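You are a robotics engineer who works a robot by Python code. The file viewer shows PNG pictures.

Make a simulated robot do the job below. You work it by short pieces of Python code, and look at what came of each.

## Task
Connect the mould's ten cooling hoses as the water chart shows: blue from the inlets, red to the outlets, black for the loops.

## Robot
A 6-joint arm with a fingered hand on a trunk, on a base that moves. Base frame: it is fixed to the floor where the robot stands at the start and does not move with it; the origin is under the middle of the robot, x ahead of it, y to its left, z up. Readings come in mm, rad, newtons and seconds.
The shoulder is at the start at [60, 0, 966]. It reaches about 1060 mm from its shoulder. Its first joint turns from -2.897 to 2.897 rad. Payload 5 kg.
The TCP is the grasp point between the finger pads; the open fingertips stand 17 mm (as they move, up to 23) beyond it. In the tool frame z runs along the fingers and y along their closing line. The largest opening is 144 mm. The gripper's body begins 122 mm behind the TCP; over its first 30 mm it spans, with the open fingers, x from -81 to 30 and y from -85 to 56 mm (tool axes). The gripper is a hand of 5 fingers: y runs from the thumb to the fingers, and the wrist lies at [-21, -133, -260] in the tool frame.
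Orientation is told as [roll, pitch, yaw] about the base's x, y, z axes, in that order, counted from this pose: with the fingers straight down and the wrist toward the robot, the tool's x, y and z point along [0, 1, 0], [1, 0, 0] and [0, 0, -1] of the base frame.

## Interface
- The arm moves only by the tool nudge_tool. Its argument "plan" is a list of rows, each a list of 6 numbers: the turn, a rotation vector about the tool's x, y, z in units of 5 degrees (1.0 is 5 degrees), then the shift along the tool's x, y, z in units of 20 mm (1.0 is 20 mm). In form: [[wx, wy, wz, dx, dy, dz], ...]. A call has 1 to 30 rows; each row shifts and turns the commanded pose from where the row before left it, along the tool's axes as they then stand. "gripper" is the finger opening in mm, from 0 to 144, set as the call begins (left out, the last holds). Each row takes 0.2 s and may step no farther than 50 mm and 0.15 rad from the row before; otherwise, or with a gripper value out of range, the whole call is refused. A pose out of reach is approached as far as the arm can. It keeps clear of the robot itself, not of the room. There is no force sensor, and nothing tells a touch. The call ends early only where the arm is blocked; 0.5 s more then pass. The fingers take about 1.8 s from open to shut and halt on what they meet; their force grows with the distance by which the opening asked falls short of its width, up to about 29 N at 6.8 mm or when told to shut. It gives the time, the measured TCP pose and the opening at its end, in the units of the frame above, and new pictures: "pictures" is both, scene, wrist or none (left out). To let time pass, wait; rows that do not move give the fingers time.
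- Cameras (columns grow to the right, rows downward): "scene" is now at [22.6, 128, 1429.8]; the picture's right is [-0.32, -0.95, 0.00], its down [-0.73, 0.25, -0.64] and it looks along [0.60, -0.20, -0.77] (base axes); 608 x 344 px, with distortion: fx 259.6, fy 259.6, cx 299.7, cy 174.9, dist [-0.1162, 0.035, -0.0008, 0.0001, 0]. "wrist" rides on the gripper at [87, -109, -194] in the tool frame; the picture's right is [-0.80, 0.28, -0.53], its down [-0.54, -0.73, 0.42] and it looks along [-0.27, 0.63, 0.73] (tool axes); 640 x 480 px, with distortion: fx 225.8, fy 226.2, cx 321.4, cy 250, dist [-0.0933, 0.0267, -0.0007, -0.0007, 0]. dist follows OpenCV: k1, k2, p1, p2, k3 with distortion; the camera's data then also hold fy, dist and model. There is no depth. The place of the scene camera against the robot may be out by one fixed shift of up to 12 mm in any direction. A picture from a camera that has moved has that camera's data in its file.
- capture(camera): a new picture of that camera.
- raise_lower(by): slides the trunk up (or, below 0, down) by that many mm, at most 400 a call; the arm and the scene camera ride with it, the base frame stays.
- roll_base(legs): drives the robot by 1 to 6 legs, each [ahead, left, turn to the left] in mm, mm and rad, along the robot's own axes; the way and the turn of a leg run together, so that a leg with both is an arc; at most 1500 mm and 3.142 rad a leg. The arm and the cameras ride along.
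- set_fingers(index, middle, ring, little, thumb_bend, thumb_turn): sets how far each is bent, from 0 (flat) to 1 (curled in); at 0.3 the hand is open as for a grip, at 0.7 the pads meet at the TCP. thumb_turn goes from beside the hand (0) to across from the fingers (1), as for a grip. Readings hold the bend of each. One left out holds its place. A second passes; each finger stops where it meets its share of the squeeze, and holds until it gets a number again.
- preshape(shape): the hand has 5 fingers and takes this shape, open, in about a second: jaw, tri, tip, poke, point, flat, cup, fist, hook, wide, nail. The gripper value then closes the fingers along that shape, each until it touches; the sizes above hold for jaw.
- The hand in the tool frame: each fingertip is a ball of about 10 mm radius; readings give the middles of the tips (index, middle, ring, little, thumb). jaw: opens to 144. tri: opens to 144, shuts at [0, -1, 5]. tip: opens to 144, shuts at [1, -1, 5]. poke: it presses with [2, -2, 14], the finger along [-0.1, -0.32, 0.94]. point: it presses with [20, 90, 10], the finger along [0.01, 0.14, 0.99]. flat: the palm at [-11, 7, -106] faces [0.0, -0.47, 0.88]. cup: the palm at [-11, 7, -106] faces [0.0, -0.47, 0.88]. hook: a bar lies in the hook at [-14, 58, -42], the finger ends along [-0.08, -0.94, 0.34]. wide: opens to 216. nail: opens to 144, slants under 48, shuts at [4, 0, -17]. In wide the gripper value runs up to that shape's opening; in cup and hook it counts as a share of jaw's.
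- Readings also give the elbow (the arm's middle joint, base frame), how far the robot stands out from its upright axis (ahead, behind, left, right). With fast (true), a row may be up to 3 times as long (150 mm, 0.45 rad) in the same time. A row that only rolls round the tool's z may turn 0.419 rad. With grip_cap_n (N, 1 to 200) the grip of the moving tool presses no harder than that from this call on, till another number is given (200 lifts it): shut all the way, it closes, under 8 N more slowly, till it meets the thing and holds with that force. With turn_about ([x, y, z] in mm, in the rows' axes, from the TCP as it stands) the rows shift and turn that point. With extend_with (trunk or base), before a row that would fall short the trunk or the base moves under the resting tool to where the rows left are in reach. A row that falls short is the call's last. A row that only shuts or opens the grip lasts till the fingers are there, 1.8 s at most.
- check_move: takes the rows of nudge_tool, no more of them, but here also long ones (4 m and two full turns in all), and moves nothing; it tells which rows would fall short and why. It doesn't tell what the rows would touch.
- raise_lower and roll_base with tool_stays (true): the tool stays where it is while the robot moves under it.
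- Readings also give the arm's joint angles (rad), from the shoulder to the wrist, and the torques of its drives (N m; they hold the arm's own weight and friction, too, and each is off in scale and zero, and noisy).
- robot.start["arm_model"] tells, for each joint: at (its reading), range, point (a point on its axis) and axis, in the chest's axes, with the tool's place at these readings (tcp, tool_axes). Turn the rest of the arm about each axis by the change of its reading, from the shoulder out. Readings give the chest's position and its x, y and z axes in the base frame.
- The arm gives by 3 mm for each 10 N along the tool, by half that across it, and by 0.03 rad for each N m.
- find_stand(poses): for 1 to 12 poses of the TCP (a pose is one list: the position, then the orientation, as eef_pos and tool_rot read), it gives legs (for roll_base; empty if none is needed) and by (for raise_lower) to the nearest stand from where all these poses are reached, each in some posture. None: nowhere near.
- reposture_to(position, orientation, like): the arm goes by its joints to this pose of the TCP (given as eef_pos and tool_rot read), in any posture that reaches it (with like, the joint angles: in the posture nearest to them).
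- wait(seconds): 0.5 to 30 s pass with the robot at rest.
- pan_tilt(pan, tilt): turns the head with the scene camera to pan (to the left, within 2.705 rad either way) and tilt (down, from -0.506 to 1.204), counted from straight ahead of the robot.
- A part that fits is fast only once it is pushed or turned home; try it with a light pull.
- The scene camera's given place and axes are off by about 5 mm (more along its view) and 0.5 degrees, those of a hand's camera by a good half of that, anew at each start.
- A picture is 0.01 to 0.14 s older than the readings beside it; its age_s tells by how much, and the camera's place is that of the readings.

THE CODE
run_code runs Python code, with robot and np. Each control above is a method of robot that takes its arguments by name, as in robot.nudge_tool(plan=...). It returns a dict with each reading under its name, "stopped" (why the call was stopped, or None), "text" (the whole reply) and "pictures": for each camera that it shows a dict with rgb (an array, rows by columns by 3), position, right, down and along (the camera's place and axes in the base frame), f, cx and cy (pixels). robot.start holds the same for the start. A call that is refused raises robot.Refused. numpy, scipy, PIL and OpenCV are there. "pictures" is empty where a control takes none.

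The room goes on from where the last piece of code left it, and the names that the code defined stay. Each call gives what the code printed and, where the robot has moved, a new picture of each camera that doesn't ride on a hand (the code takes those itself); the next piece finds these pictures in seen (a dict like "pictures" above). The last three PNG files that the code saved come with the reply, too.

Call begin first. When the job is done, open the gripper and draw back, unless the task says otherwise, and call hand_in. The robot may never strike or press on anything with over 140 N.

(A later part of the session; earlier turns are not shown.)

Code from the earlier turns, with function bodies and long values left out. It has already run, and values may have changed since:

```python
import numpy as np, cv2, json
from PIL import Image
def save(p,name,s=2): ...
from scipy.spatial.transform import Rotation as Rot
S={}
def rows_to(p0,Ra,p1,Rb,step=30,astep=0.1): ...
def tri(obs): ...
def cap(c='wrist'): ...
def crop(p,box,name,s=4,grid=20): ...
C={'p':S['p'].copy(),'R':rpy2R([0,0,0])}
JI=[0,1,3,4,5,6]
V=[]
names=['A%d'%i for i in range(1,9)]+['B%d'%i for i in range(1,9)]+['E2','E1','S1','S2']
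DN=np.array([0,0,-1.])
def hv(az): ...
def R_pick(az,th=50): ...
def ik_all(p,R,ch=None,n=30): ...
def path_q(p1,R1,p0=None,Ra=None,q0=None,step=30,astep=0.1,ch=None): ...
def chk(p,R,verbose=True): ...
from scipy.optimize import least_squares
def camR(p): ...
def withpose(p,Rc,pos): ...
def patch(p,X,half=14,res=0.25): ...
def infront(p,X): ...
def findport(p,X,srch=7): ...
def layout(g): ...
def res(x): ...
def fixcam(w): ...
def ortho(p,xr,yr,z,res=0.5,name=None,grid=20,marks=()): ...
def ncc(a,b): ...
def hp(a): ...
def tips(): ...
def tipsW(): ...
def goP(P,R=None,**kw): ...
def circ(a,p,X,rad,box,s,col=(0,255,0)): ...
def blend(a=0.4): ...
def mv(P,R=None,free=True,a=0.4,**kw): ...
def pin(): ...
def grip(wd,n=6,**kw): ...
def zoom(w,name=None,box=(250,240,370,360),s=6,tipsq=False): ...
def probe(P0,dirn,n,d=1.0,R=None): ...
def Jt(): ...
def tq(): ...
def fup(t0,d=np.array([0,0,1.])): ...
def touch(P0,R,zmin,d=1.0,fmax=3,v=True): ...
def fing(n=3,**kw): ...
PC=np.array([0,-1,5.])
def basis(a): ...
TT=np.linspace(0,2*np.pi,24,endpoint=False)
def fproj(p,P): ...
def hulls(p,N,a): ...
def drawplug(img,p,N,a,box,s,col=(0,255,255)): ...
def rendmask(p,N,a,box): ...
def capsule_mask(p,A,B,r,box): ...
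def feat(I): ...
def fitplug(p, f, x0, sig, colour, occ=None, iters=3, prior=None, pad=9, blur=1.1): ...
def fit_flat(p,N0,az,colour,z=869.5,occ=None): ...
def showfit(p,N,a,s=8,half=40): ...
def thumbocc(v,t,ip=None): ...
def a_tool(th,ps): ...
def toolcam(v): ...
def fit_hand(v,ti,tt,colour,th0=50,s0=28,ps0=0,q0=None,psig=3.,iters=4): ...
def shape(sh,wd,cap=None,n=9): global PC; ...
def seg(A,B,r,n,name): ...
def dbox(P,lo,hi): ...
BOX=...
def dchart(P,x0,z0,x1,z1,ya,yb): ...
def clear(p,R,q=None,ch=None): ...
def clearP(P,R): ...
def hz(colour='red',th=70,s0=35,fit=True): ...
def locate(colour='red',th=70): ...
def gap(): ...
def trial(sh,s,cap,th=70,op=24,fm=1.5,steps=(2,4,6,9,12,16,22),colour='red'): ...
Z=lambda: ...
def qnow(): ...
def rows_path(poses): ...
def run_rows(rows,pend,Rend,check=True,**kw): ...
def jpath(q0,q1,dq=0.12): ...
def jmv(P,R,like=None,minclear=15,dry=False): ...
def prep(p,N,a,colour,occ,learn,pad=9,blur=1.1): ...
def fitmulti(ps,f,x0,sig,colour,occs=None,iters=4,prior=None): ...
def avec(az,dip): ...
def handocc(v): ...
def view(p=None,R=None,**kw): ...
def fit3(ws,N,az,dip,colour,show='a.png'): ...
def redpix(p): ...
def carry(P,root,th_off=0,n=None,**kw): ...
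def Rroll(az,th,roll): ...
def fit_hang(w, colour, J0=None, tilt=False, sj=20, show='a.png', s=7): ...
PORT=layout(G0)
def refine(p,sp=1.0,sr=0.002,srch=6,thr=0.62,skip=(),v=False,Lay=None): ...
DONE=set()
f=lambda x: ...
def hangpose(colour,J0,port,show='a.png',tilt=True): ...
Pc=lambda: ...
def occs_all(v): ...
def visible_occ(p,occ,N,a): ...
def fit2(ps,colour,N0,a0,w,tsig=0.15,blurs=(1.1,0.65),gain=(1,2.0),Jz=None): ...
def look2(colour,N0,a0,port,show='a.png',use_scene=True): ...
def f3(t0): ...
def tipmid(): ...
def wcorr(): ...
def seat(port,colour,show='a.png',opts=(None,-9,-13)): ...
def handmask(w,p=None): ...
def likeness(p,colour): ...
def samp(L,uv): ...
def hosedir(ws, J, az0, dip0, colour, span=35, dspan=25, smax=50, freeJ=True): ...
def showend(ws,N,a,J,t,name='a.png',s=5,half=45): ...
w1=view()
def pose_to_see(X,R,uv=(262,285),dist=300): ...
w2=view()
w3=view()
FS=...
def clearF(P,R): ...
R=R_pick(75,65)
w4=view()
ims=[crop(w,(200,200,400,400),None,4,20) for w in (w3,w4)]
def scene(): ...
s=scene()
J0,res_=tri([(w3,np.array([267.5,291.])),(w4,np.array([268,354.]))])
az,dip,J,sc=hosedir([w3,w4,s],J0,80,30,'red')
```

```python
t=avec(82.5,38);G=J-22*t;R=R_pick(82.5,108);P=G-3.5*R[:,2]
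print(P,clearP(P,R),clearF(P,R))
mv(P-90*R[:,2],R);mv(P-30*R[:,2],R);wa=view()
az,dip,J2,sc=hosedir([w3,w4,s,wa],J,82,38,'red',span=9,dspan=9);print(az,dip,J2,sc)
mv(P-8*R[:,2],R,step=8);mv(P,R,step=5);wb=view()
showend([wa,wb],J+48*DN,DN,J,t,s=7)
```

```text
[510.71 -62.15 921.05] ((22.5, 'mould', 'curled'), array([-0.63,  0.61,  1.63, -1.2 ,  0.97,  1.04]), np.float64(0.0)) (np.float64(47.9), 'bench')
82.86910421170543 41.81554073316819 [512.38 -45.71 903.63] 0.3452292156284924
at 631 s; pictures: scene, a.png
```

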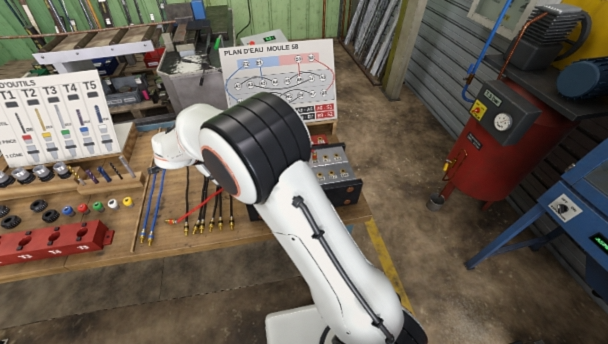

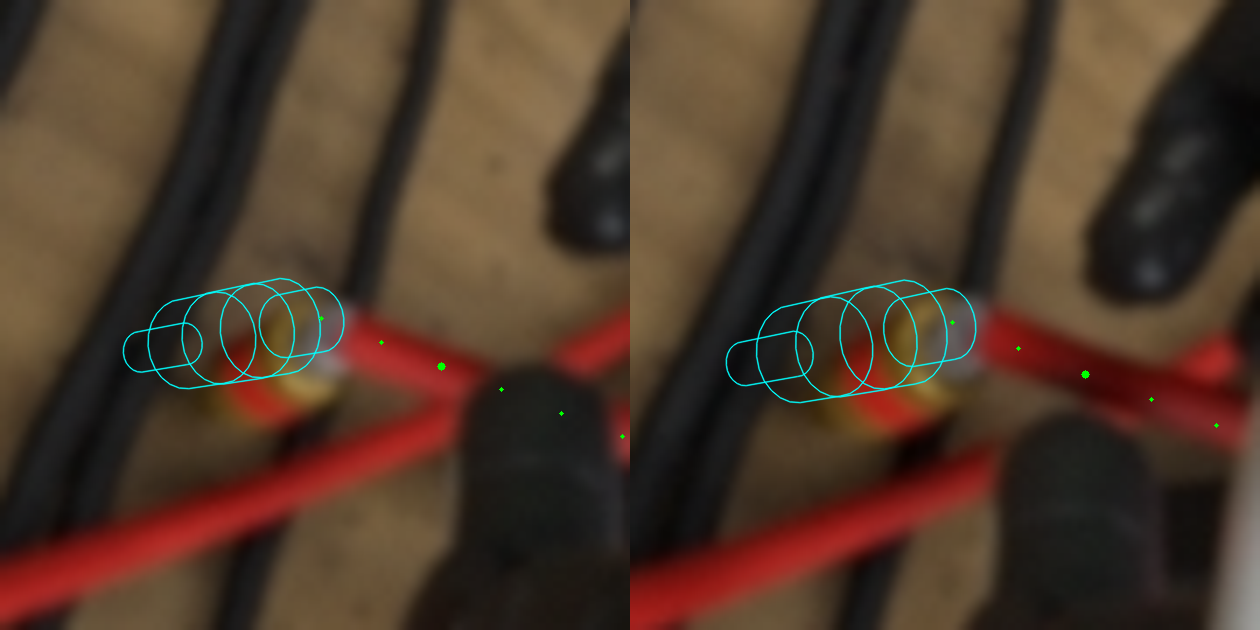

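```python
P=P-4*t;mv(P,R,step=4)
r=grip(0,n=12,grip_cap_n=6);print(gap());ims=[Z()]
r=grip(0,n=4,grip_cap_n=15);print(gap())
mv([515,-60,960],R_pick(82,102),step=10);ims.append(Z());print(gap())
mv([520,-60,1040],R_pick(82,88),step=12);ims.append(Z());print(gap())
Image.fromarray(np.hstack(ims)).save('a.png')
```

```text
24.693723898999117
23.209480821422957
23.209480821422957
23.209480821422957
at 641 s; pictures: scene, a.png
```

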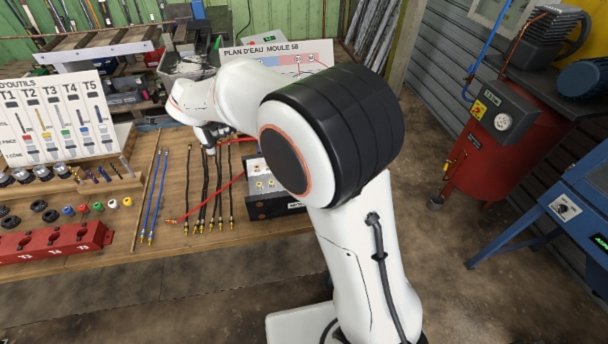

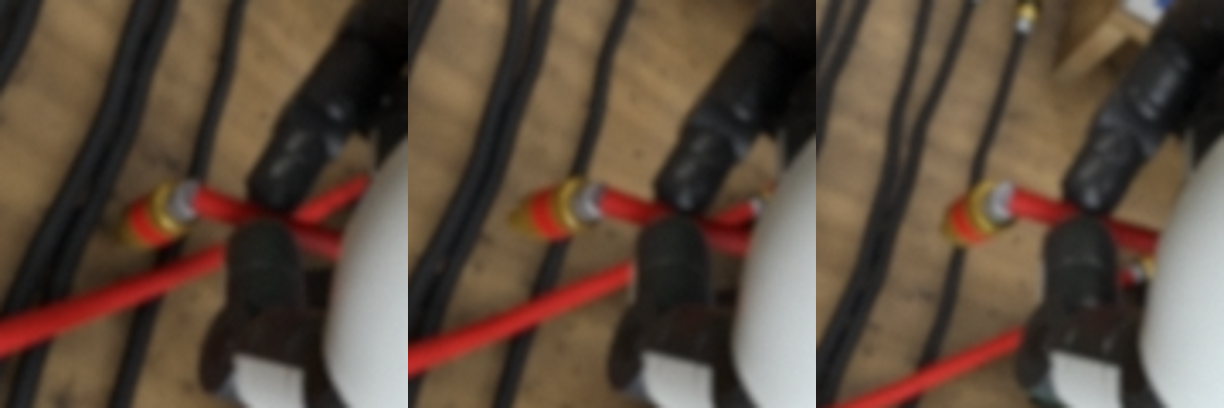

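```python
from scipy.special import ellipk,ellipe
from scipy.optimize import brentq
LH=350.
def alpha(r):
    x=min(r/LH,0.9995);m=brentq(lambda m:2*ellipe(m)/ellipk(m)-1-x,1e-6,0.9);return 2*np.arcsin(np.sqrt(m))
def loop_pose(J1,J2,side,beta=15,sj=22,mis=0,thmin=80,thmax=115,roll=0):
    c=J2-J1;r=np.linalg.norm(c);c=c/r;al=alpha(r);left=np.cross([0,0,1.],c);left/=np.linalg.norm(left);up=np.cross(c,left)
    m=np.cos(np.radians(beta))*side*left+np.sin(np.radians(beta))*up   # side=+1: bulge to the left of the chord
    t=np.cos(al)*c-np.sin(al)*m;az=np.degrees(np.arctan2(t[1],t[0]));dip=np.degrees(np.arcsin(-t[2]))
    R=Rroll(az,np.clip(90+dip+mis,thmin,thmax),roll);return J2-sj*t-3*R[:,2],R,az,dip
def jtop(n): return PORT[n]+[0,0,35.]
def plan_poses(PR,v=True):
    q=qnow();p0,Ra=C['p'],C['R'];worst=(999,)
    for P,R in PR:
        p=P-R@PC;Q,E=path_q(p,R,p0,Ra,q);q=Q[-1];p0,Ra=p,R;cl=clear(p,R,q)
        if v:print(np.round(P),q[JI],'%.3f'%E.max(),'%.2f'%np.abs(np.diff(Q,axis=0)).max(),cl,clearF(P,R))
    rows=[];p0,Ra=C['p'],C['R']
    for P,R in PR:
        rows+=rows_to(p0,Ra,P-R@PC,R,45,0.14);p0,Ra=P-R@PC,R
    print(len(rows),robot.check_move(plan=rows[:30]).get('would fall short'))
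def follow(PR,step=10,astep=0.05,mingap=20.5):
    for P,R in PR:
        mv(P,R,step=step,astep=astep,a=0.2)
        if mingap and gap()<mingap: raise RuntimeError('lost grip? gap %.1f'%gap())
J1=jtop('A6');PR=[]
for r,cd,z in [(330,79,1042),(306,75,1045),(272,67,1048),(238,59,1050),(204,50,1050),(170,39,1050),(136,25,1050),(110,11,1048),(92,-1.3,1045)]:
    J2=J1+r*hv(cd);J2[2]=z;P,R,az,dip=loop_pose(J1,J2,-1,beta=20);PR.append((P,R));print('%.0f/%.0f'%(az,dip),end=' ')
print();plan_poses(PR)
```

```text
104/3 112/7 118/11 121/13 122/16 119/18 113/20 105/22 96/24 
[ 538.  -70. 1046.] [-0.43  0.35  1.67 -0.47  0.59  0.25] 0.000 0.18 (104.0, 'mould', 'thumb') (np.float64(84.7), 'mould')
[ 557.  -97. 1051.] [-0.36  0.36  1.64 -0.31  0.57 -0.1 ] 0.000 0.18 (97.9, 'mould', 'thumb') (np.float64(74.3), 'mould')
[ 586. -141. 1055.] [-0.27  0.39  1.58 -0.18  0.57 -0.4 ] 0.000 0.15 (100.0, 'mould', 'thumb') (np.float64(80.2), 'mould')
[ 603. -186. 1058.] [-0.2   0.4   1.57 -0.08  0.57 -0.61] 0.000 0.11 (102.5, 'manifold', 'thumb') (np.float64(76.1), 'manifold')
[ 611. -233. 1059.] [-0.12  0.4   1.58 -0.03  0.55 -0.74] 0.000 0.07 (100.8, 'wchart', 'curled') (np.float64(77.2), 'manifold')
[ 611. -283. 1060.] [-0.06  0.37  1.62 -0.04  0.52 -0.76] 0.000 0.03 (100.0, 'wchart', 'idx') (np.float64(77.9), 'manifold')
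[ 601. -333. 1060.] [-0.01  0.33  1.68 -0.19  0.47 -0.58] 0.000 0.09 (103.3, 'manifold', 'thumb') (np.float64(78.6), 'manifold')
[ 582. -370. 1059.] [-0.    0.28  1.75 -0.49  0.46 -0.22] 0.000 0.18 (101.3, 'mould', 'thumb') (np.float64(76.6), 'manifold')
[ 564. -393. 1057.] [-0.01  0.25  1.8  -0.78  0.52  0.12] 0.000 0.18 (98.4, 'mould', 'thumb') (np.float64(72.6), 'manifold')
19 None
at 645 s; pictures: scene
```

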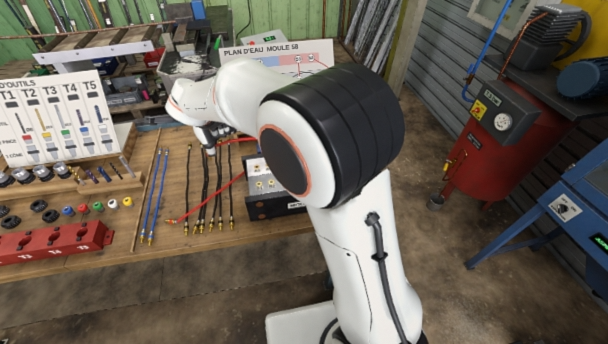

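```python
follow(PR[:2]);ims=[Z()];follow(PR[2:5]);ims.append(Z());print(gap())
Image.fromarray(np.hstack(ims)).save('a.png');save(V[-1],'b.png',1.3)
```

```text
23.209480821422957
at 656 s; pictures: scene, a.png, b.png
```

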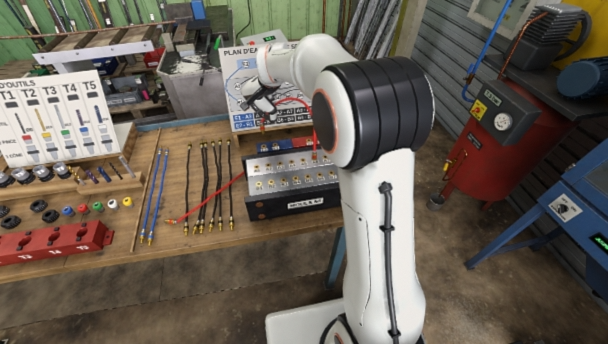

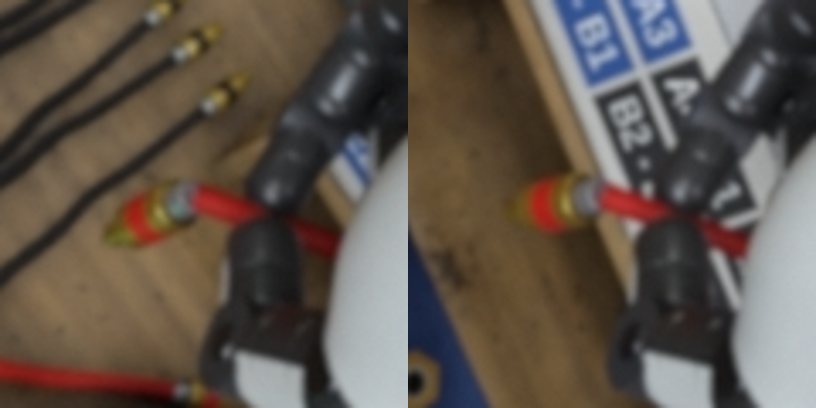

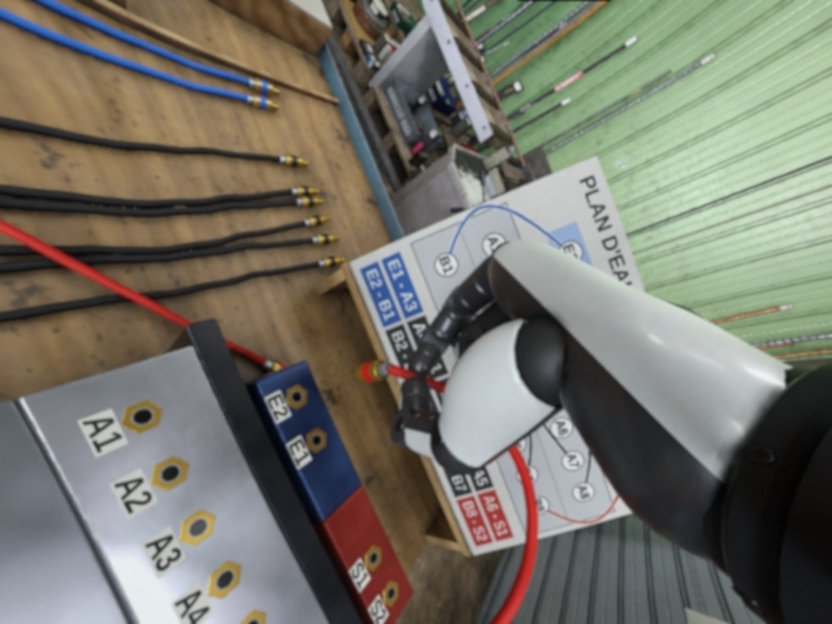

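```python
follow(PR[5:]);print(gap())
w=view();wr=refine(w,skip=('S1',),v=True);x,N,a=fit_hang(wr,'red',J0=[22,0,3],tilt=True,show='a.png');print(N-PORT['S1']);save(w,'b.png',1.3)
```

```text
23.209480821422957
ports 8 shift [-0.17  0.66  1.63] rot [0. 0. 0.] rms px 0.14
joint in tool [20.45 -4.    3.25] tilt [ 3.21 -1.37] nose [ 559.34 -377.57  997.24] e 0.15
[-2.19 -2.14 25.94]
at 667 s; pictures: scene, a.png, b.png
```

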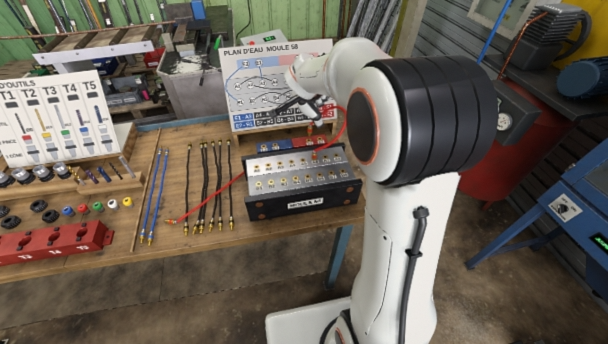

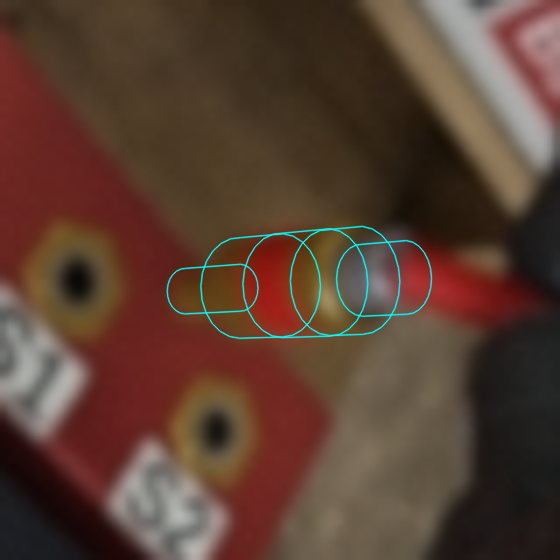

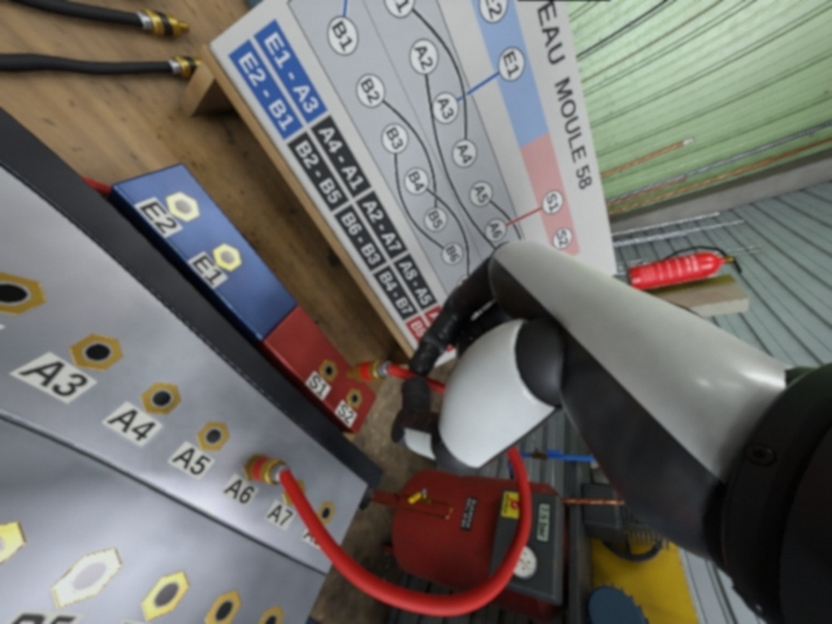

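```python
def look2(colour,N0,a0,port,show='a.png',use_scene=True,tsig=0.006,Jz=None):
    w=view();wr=refine(w,skip=(port,));s=cap('scene');sr_=refine(withpose(s,camR(s),s['position']+[2.7,-4,-0.8]),3,0.005,srch=8,thr=0.45,skip=(port,))
    N,a=fit2([wr,sr_] if use_scene else [wr],colour,N0,a0,w,tsig=tsig,Jz=Jz)
    c=np.int32(fproj(wr,N-a*24)[0]-40);c2=np.int32(fproj(sr_,N-a*24)[0]-20)
    ims=[showfit(wr,N,a,5),crop(wr,(*c,*(c+80)),None,5,0),showfit(sr_,N,a,10,20),crop(sr_,(*c2,*(c2+40)),None,10,0)]
    S['im']=np.hstack(ims)
    if show:Image.fromarray(S['im']).save(show)
    print('nose-port',N-PORT[port],'tilt',np.degrees(a[:2]),'joint-pinch',N-48*a-pin(),'gap %.1f'%gap());S['w']=wr;S['s']=sr_;return N,a
def los(port): d=PORT[port]-S['w']['position'];return d/-d[2]
N,a=look2('red',N,DN,'S1',None);i1=S['im']
d=PORT['S1']-los('S1')*7-N;goP(Pc()+d,step=5);N,a=look2('red',N+d,DN,'S1',None);print(los('S1'));Image.fromarray(np.vstack([i1,S['im']])).save('a.png')
```

```text
nose-port [-3.01 -1.6  24.13] tilt [0.16 0.13] joint-pinch [ -5.05  16.1  -14.24] gap 23.2
nose-port [-5.25  4.17  6.63] tilt [0.08 0.13] joint-pinch [ -6.82  16.17 -13.64] gap 23.2
[ 0.63 -0.62 -1.  ]
at 674 s; pictures: scene, a.png
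```

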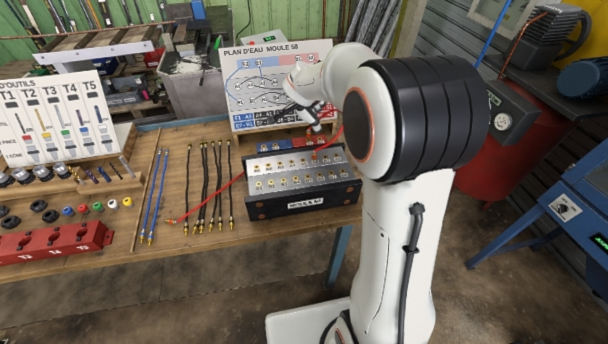

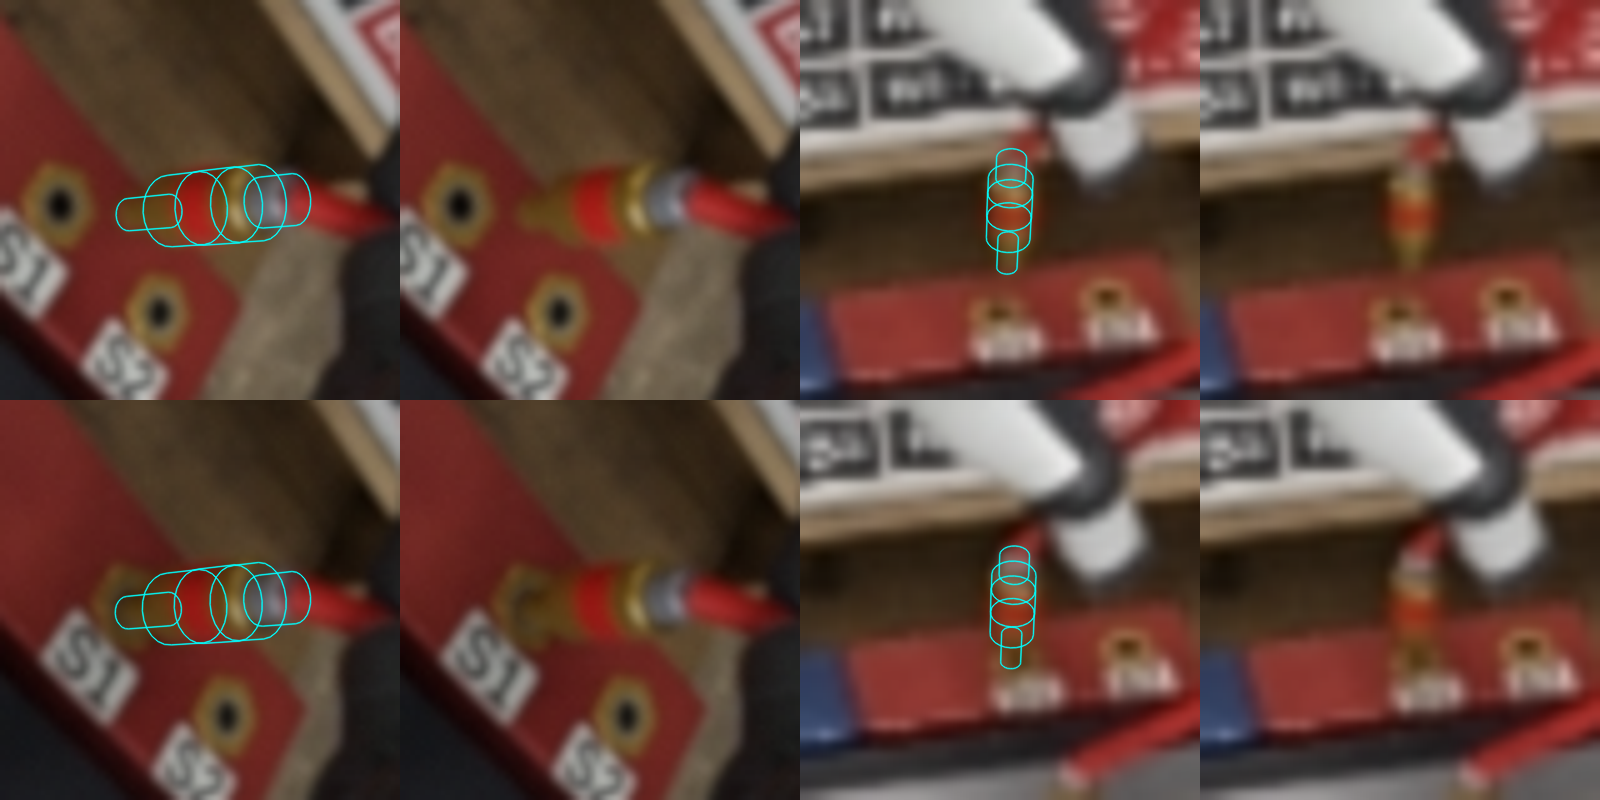

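```python
d0=PORT['S1']-los('S1')*4-N;goP(Pc()+d0,step=3);t0=tq()
goP(Pc()+los('S1')*5,step=1.5);goP(Pc()+[0,0,-2.5],step=1.5);N,a=look2('red',PORT['S1']+[0,0,-3],DN,'S1',None,tsig=0.1);i1=S['im'];print(f3(t0))
goP(Pc()+[0,0,-4],step=1.5);N,a=look2('red',PORT['S1']+[0,0,-4],DN,'S1',None,tsig=0.1);print(f3(t0));Image.fromarray(np.vstack([i1,S['im']])).save('a.png')
```

```text
nose-port [-1.63  3.91 -1.31] tilt [-5.55  5.33] joint-pinch [ -4.1   16.39 -13.24] gap 23.2
[ 1.92 -0.7   1.98]
nose-port [-1.82  4.56 -2.05] tilt [-6.58  4.85] joint-pinch [ -4.91  17.08 -10.55] gap 22.9
[ 2.48 -0.48  2.99]
at 679 s; pictures: scene, a.png
```

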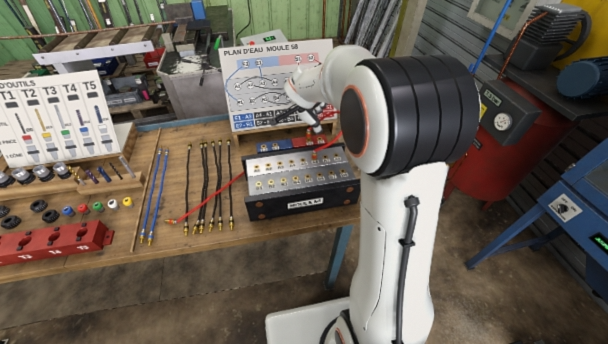

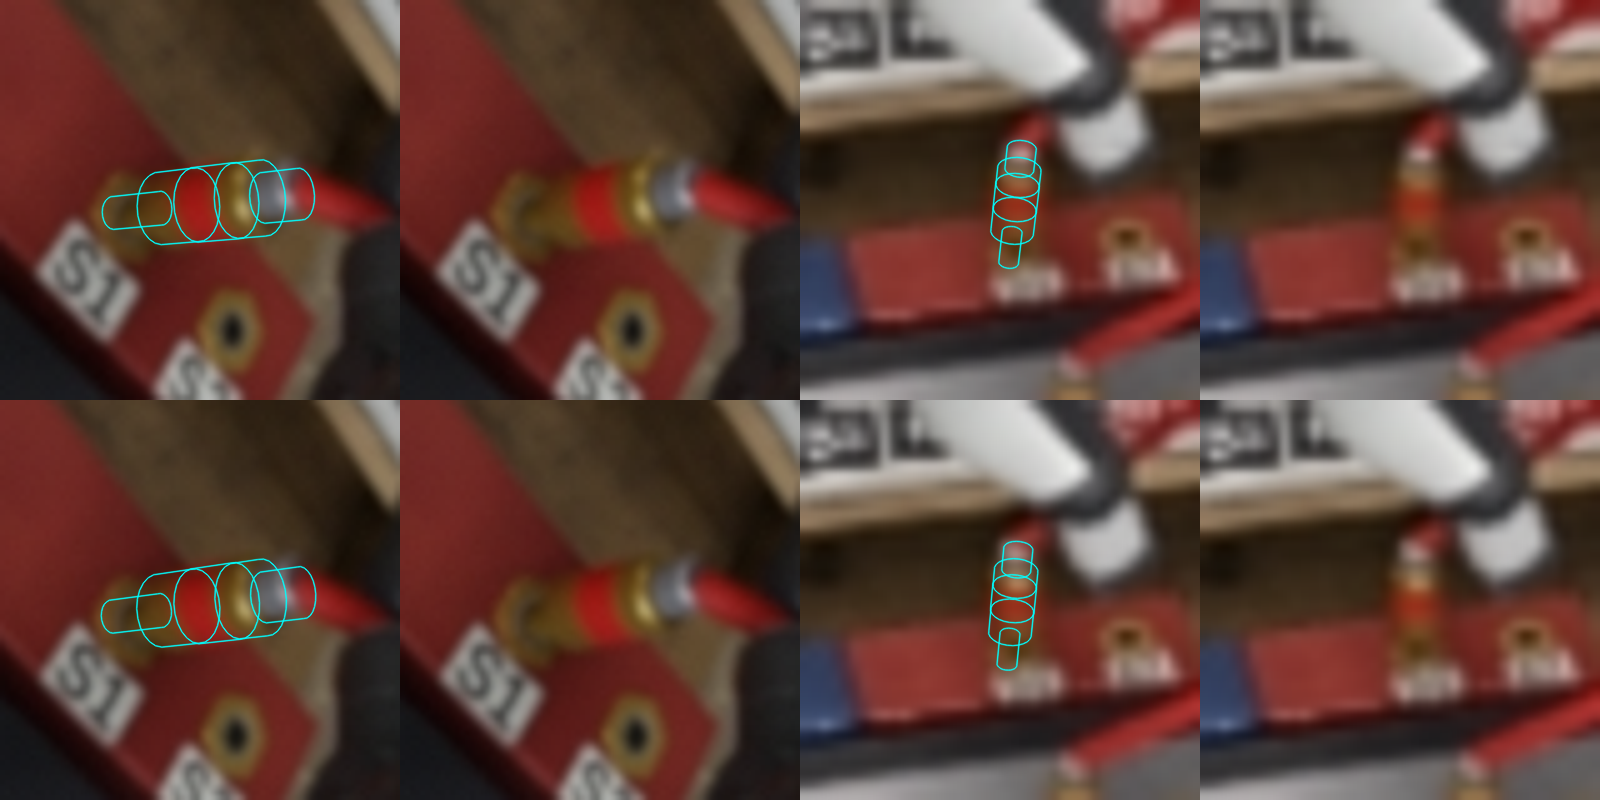

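```python
def drawport(im,p,port,box,s):
    for r in (4.2,9.):
        q=fproj(p,PORT[port]+r*np.stack([np.cos(TT),np.sin(TT),0*TT],1));cv2.polylines(im,[np.int32(((q-box[:2])+.5)*s*8)],True,(255,0,255),1,cv2.LINE_AA,3)
def fit_in(ps,w,port,colour,d0=4):
    def f(x):
        a=np.array([x[1],x[2],-1.]);a/=np.linalg.norm(a);return PORT[port]+a*x[0],a
    x,e=fitmulti(ps,f,[d0,0,0],[.6,.02,.02],colour,[occs_all(w)]+[visible_occ(p,occs_all(w),PORT[port],DN) for p in ps[1:]],prior=lambda x:x[1:]/0.3)
    print('in-bore fit: depth %.1f tilt'%x[0],np.degrees(x[1:]),'e %.3f'%e);return f(x)
wr,sr_=S['w'],S['s']
Ni,ai=fit_in([wr],V[-1],'S1','red');Ni,ai=fit_in([wr,sr_],V[-1],'S1','red')
ims=[]
for p,h,sc in ((wr,28,7),(sr_,14,14)):
    c=np.int32(fproj(p,PORT['S1']+[0,0,18])[0]-h);box=np.r_[c,c+2*h]
    im=crop(p,box,None,sc,0);im=np.uint8(np.clip(im*1.5,0,255));im2=im.copy();drawport(im2,p,'S1',box,sc);drawplug(im2,p,Ni,ai,box,sc);ims+=[im,im2]
Image.fromarray(np.hstack(ims)).save('a.png')
```

```text
in-bore fit: depth 8.8 tilt [-17.49   8.31] e 0.182
in-bore fit: depth 8.5 tilt [-16.5    7.44] e 0.199
at 679 s; pictures: a.png
```

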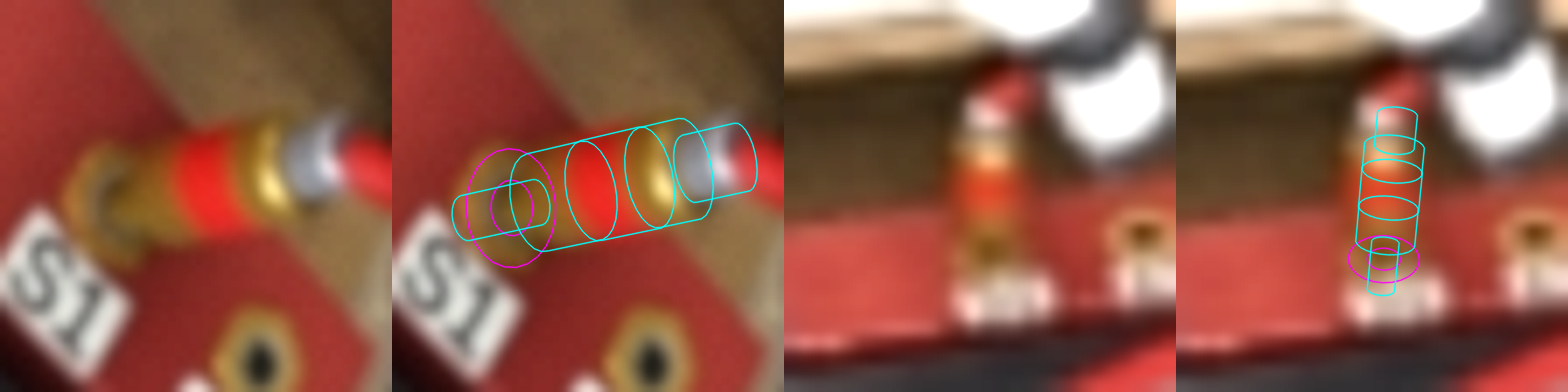

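```python
goP(Pc()+[0,0,18],step=4)
DONE_=set(DONE);ob={n:[] for n in names[16:]}
for k,v in enumerate(V):
    p=fixcam(v)
    if not any(findport(p,PORT[n]) for n in ('S2','E1')):continue
    if k<len(V)-30: DONE.clear()
    cnt=sum(1 for n in names[:16] if (findport(p,PORT[n]) or (0,0))[1]>0.7)
    if cnt>=6:
        q=refine(p,skip=names[16:])
        for n in ob:
            f=findport(q,PORT[n],5)
            if f and f[1]>0.68 and np.linalg.norm(f[2]-PORT[n])<4.5: ob[n].append((q,f[0],f[2]-PORT[n],k))
    DONE.update(DONE_)
for n in ob:
    X,rs=tri([(o[0],o[1]) for o in ob[n]]);print(n,len(ob[n]),X-PORT[n],'rms %.2f'%np.sqrt(np.mean(np.array(rs)**2)))
for o in ob['S2']:print(o[3],np.round(o[0]['position']-PORT['S2']),o[2])
```

```text
E2 9 [-0.25  0.11 -0.05] rms 0.15
E1 19 [-0.37  0.04 -0.1 ] rms 0.13
S1 17 [ 0.43 -0.05  0.04] rms 0.20
S2 15 [ 0.31  0.02 -0.02] rms 0.20
0 [-203.   81.  284.] [1.37 0.52 0.  ]
8 [-187.   52.  150.] [0.16 0.1  0.  ]
91 [ -40. -105.  248.] [ 0.55 -0.06  0.  ]
92 [-31. -95. 213.] [0.38 0.03 0.  ]
93 [-31. -95. 212.] [ 0.2  -0.04  0.  ]
94 [-33. -94. 202.] [0.3  0.01 0.  ]
95 [-33. -94. 198.] [ 0.27 -0.06  0.  ]
96 [-33. -94. 194.] [ 0.21 -0.05  0.  ]
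97 [-34. -94. 190.] [ 0.15 -0.01  0.  ]
98 [-34. -94. 187.] [ 0.17 -0.09  0.  ]
99 [-33. -94. 193.] [ 0.17 -0.09  0.  ]
100 [-32. -94. 195.] [ 0.27 -0.03  0.  ]
101 [-32. -94. 241.] [0.52 0.03 0.  ]
102 [-17. -75. 239.] [-0.07 -0.16  0.  ]
104 [ -9. -53. 249.] [ 0.1 -0.1  0. ]
at 680 s; pictures: scene
```

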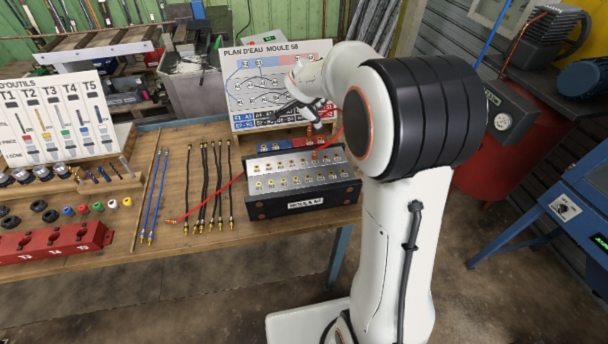

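```python
p=fixcam(V[-1]);q=refine(p,skip=('S1',),v=True)
im=crop(q,(60,130,330,450),None,3.5,0)
for n in names:
    f=findport(q,PORT[n],5);
    if f: print(n,'%.2f'%f[1],f[0]-fproj(q,PORT[n])[0],end=' | ')
    if infront(q,PORT[n]):drawport(im,q,n,np.array([60,130,330,450]),3.5)
Image.fromarray(im).save('a.png')
```

```text
ports 6 shift [-0.12  0.7   1.03] rot [-0.  0. -0.] rms px 0.21
A3 0.85 [0.03 0.06] | A4 0.84 [0.06 0.1 ] | A5 0.86 [-0.12 -0.09] | A6 0.47 [2.61 0.48] | A7 0.46 [-0.53 -0.9 ] | A8 0.45 [-1.59  1.61] | E2 0.65 [ 0.13 -0.19] | E1 0.77 [-0.13  0.09] | S1 0.36 [-1.06 -0.65] | S2 0.68 [-0.09 -0.65] |
at 680 s; pictures: a.png
```

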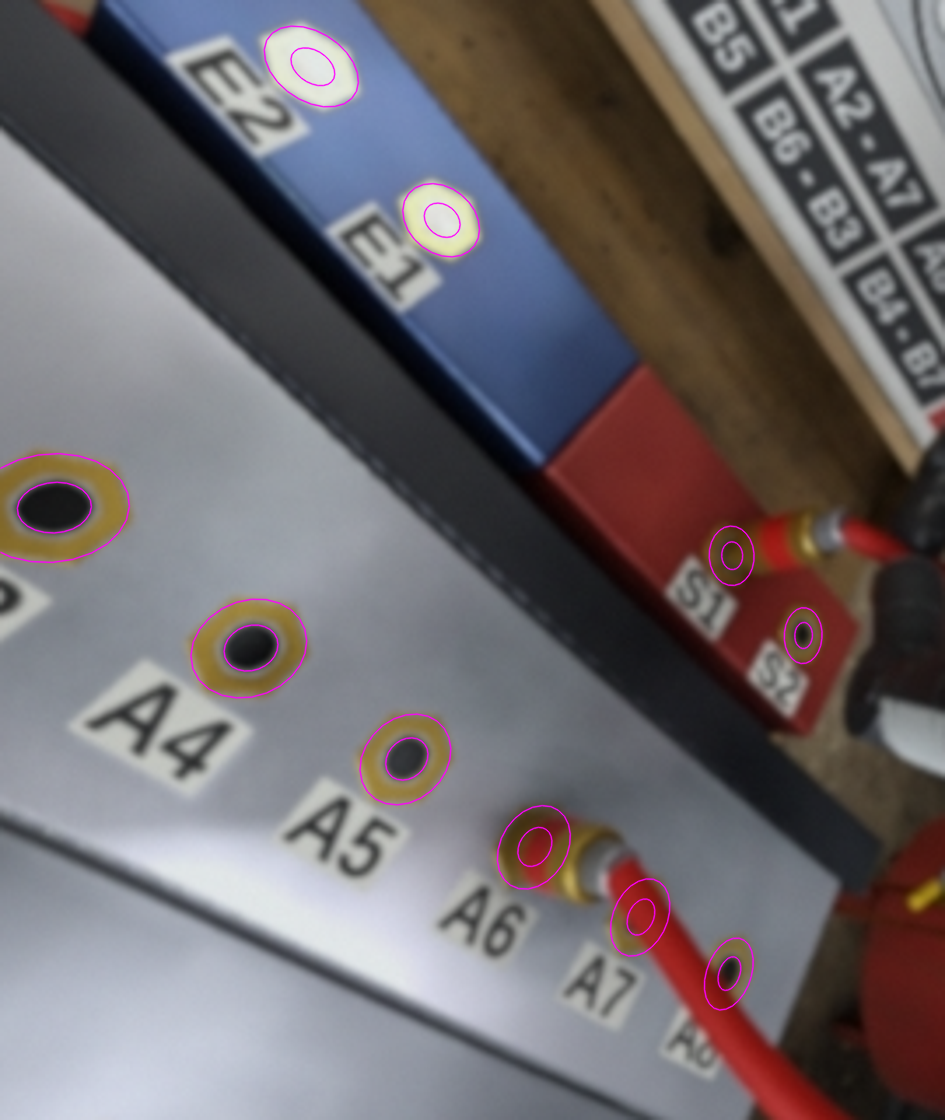

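```python
N,a=look2('red',PORT['S1']+[0,0,12],DN,'S1',None);i1=S['im']
Na,aa=fit2([S['w'],S['s']],'red',PORT['A6']+[0,0,-13],DN,V[-1],tsig=0.006);print('A6 check',Na-PORT['A6'])
d=PORT['S1']+[0,0,5]-N;goP(Pc()+d,step=3);N,a=look2('red',N+d,DN,'S1',None);Image.fromarray(np.vstack([i1,S['im']])).save('a.png')
```

```text
nose-port [ 1.35  0.32 10.63] tilt [0.09 0.14] joint-pinch [ -4.92  17.21 -14.44] gap 23.1
A6 check [ -0.02  -0.11 -13.57]
nose-port [ 0.03 -0.45  6.34] tilt [0.11 0.13] joint-pinch [ -4.95  17.24 -14.62] gap 23.1
at 685 s; pictures: scene, a.png
```

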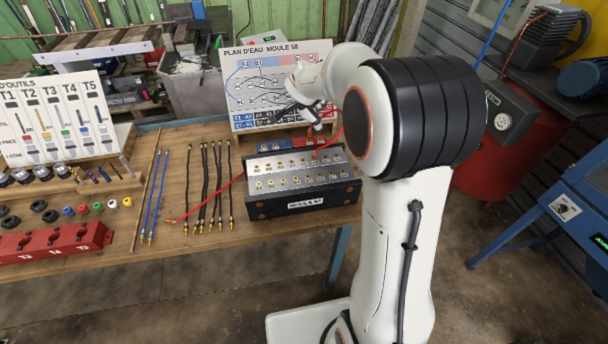

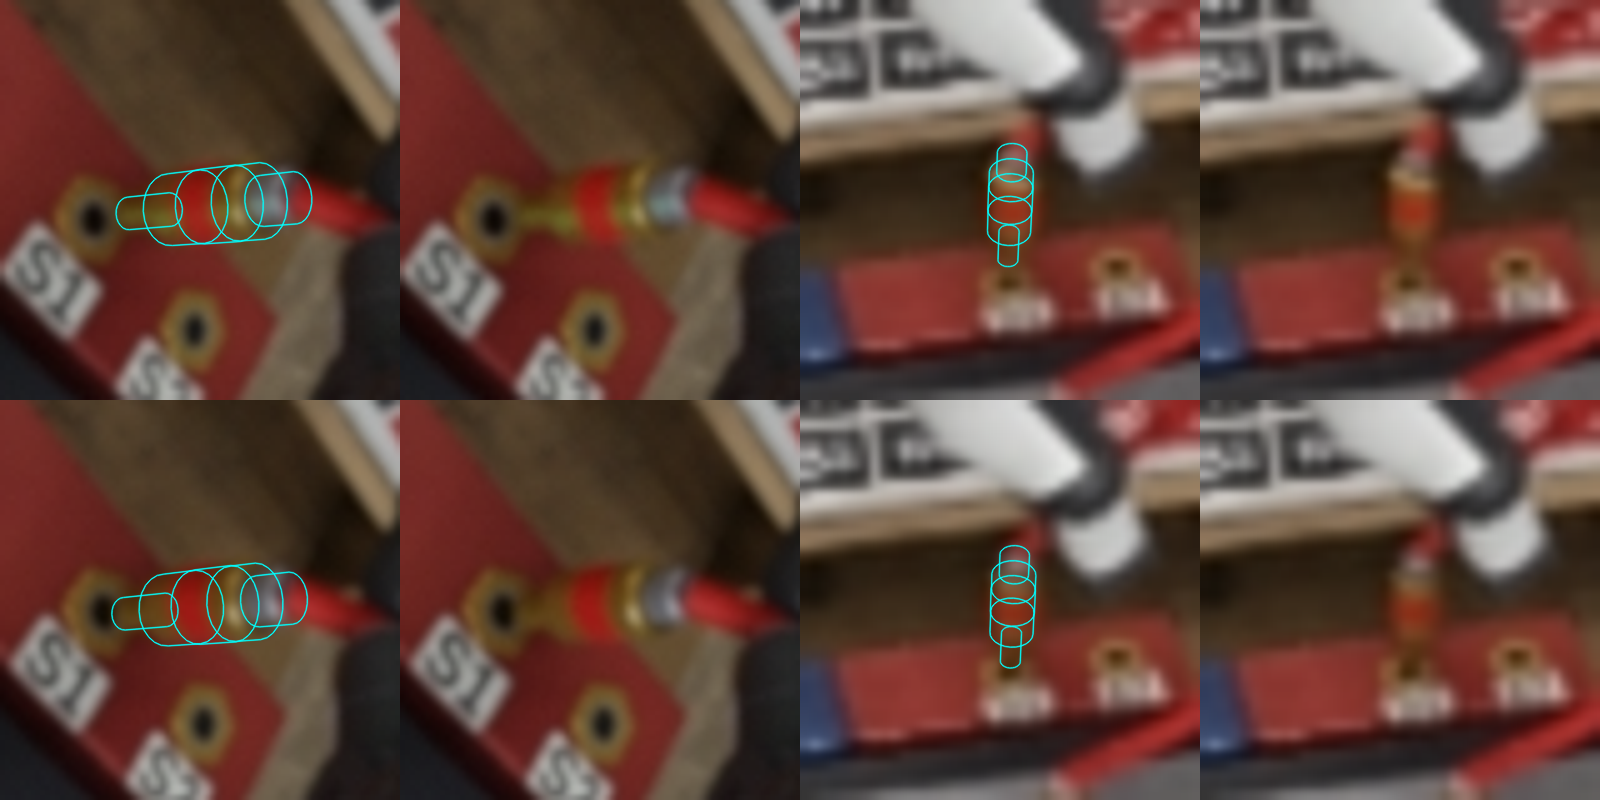

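```python
goP(Pc()+[0,0.3,-3.5],step=2);t0=tq();ims=[]
for k in range(4):
    goP(Pc()+[0,0,-3],step=1.5);N,a=look2('red',N+[0,0,-2],DN,'S1',None,tsig=0.02);print('   F',f3(t0));ims.append(S['im'][:,400:800])
Image.fromarray(np.hstack(ims)).save('a.png')
```

```text
nose-port [ 1.33 -0.58  1.61] tilt [0.56 0.41] joint-pinch [ -4.51  15.7  -12.67] gap 22.9
   F [ 0.19 -0.31  2.31]
nose-port [ 1.42 -0.38  1.17] tilt [0.47 0.18] joint-pinch [ -4.87  16.05 -11.44] gap 22.9
   F [-0.66  0.29  4.61]
nose-port [ 3.67 -1.22 -1.23] tilt [-0.08 -0.38] joint-pinch [ -3.32  16.38 -11.85] gap 22.1
   F [0.14 0.51 4.54]
nose-port [ 4.7  -1.5  -3.29] tilt [-0.44 -0.61] joint-pinch [  0.19  15.77 -10.6 ] gap 22.1
   F [0.28 1.1  4.26]
at 691 s; pictures: scene, a.png
```

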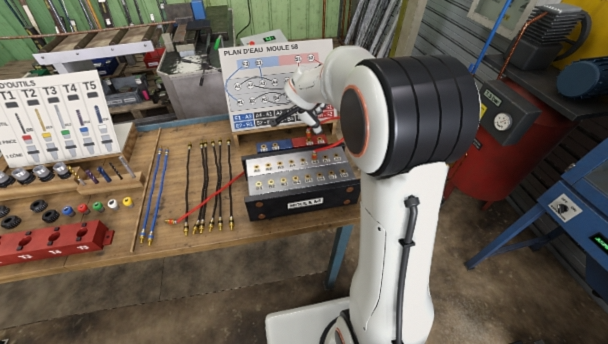

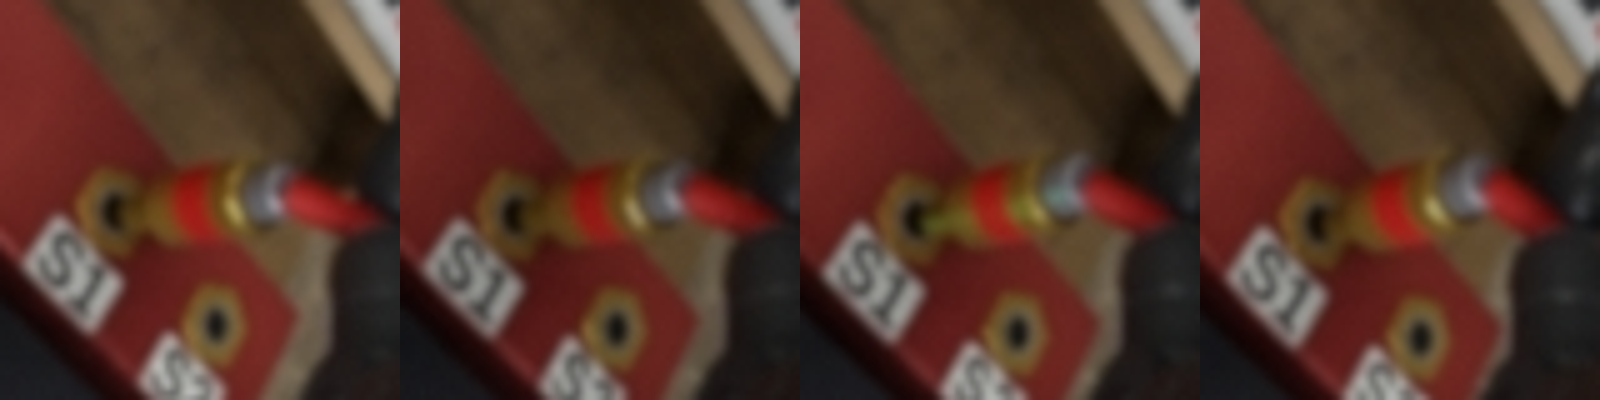

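```python
goP(Pc()+[0,0,24],step=4)
# label templates from early pictures of the empty mould
LAB={};_d=set(DONE);DONE.clear()
Vr=[refine(fixcam(V[k])) for k in (0,1,4,6,7)];DONE.update(_d)
def lpatch(p,X,hx,hy,res=0.5):
    gx,gy=np.meshgrid(np.arange(-hx,hx+1e-6,res),np.arange(-hy,hy+1e-6,res),indexing='ij')
    uv=fproj(p,np.stack([X[0]-gx.ravel(),X[1]-gy.ravel(),np.full(gx.size,X[2])],1)).astype(np.float32).reshape(*gx.shape,2)
    return cv2.remap(p['rgb'],uv[...,0],uv[...,1],cv2.INTER_CUBIC),uv
def lctr(n): return PORT[n]+[-17.5 if n[0] in 'AB' else -14.5,0,0]
for n in names:
    best=None
    for p in Vr[:2]+Vr[2:]:
        f=findport(p,PORT[n])
        if not f or f[1]<0.62:continue
        im,uv=lpatch(p,lctr(n),8,12)
        if uv[...,0].min()<3 or uv[...,1].min()<3 or uv[...,1].max()>476 or handmask(dict(p,tips=np.array([[12,24,5],[0,0,0],[0,0,0],[0,0,0],[0,-25,4.]]),shape='tri'))[np.int32(uv[...,1]),np.int32(uv[...,0])].any():continue
        g=im.min(-1).astype(np.float32);sc=g.std()*min(np.linalg.norm(uv[-1,0]-uv[0,0])/16,1.3)
        if best is None or sc>best[0]:best=(sc,g)
    if best:LAB[n]=best[1]
print(sorted(set(names)-set(LAB)))
Image.fromarray(np.uint8(np.vstack([np.hstack([LAB.get(n,np.zeros((33,49))) for n in names[i:i+10]]) for i in (0,10)]))).resize((980,132)).save('a.png')
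def findlabel(p,n,srch=5):
    X=lctr(n)
    if n not in LAB or not infront(p,X):return None
    im,uv=lpatch(p,X,8+srch,12+srch)
    if uv[...,0].min()<0 or uv[...,1].min()<0 or uv[...,1].max()>p['rgb'].shape[0] or uv[...,0].max()>p['rgb'].shape[1]:return None
    m=cv2.matchTemplate(im.min(-1).astype(np.float32),LAB[n],cv2.TM_CCOEFF_NORMED);j,i=np.unravel_index(m.argmax(),m.shape)
    if not(0<i<m.shape[1]-1 and 0<j<m.shape[0]-1): return None
    di=0.5*(m[j,i-1]-m[j,i+1])/(m[j,i-1]-2*m[j,i]+m[j,i+1]);dj=0.5*(m[j-1,i]-m[j+1,i])/(m[j-1,i]-2*m[j,i]+m[j+1,i])
    Y=X-[(j+dj)*0.5-srch,(i+di)*0.5-srch,0];return fproj(p,Y)[0],m.max(),Y
def refine(p,sp=1.0,sr=0.002,srch=6,thr=0.66,skip=(),v=False):
    q=p
    for it in range(2):
        X=[];U=[];W=[]
        for n in names:
            f=None if (n in skip or n in DONE) else findport(q,PORT[n],srch if it==0 else 4)
            if f and f[1]>thr:X.append(PORT[n]);U.append(f[0]);W.append(0.6 if n[0] in 'ES' else 1)
            f=findlabel(q,n,5)
            if f and f[1]>0.8:X.append(lctr(n));U.append(f[0]);W.append(0.8)
        if len(X)<2:
            if v:print('too few marks',len(X))
            q=dict(q);q['n']=len(X);return q
        X=np.array(X);U=np.array(U);wt=np.array(W)[:,None]
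        mk=lambda x:withpose(p,Rot.from_rotvec(x[3:]*sr).as_matrix()@camR(p),p['position']+x[:3]*sp)
        s=least_squares(lambda x:np.r_[((fproj(mk(x),X)-U)*wt).ravel()/0.25,x],np.zeros(6),loss='cauchy',f_scale=2);q=mk(s.x)
    q['n']=len(X)
    if v:print('marks',len(X),'shift',s.x[:3]*sp,'rot',s.x[3:]*sr*1000,'median px %.2f'%np.median(np.linalg.norm(fproj(q,X)-U,axis=1)))
    return q
w=view();wr=refine(w,v=True,skip=('S1',))
```

```text
['S2']
marks 10 shift [0.28 0.62 0.93] rot [0.42 0.19 0.37] median px 0.19
at 695 s; pictures: scene, a.png
```

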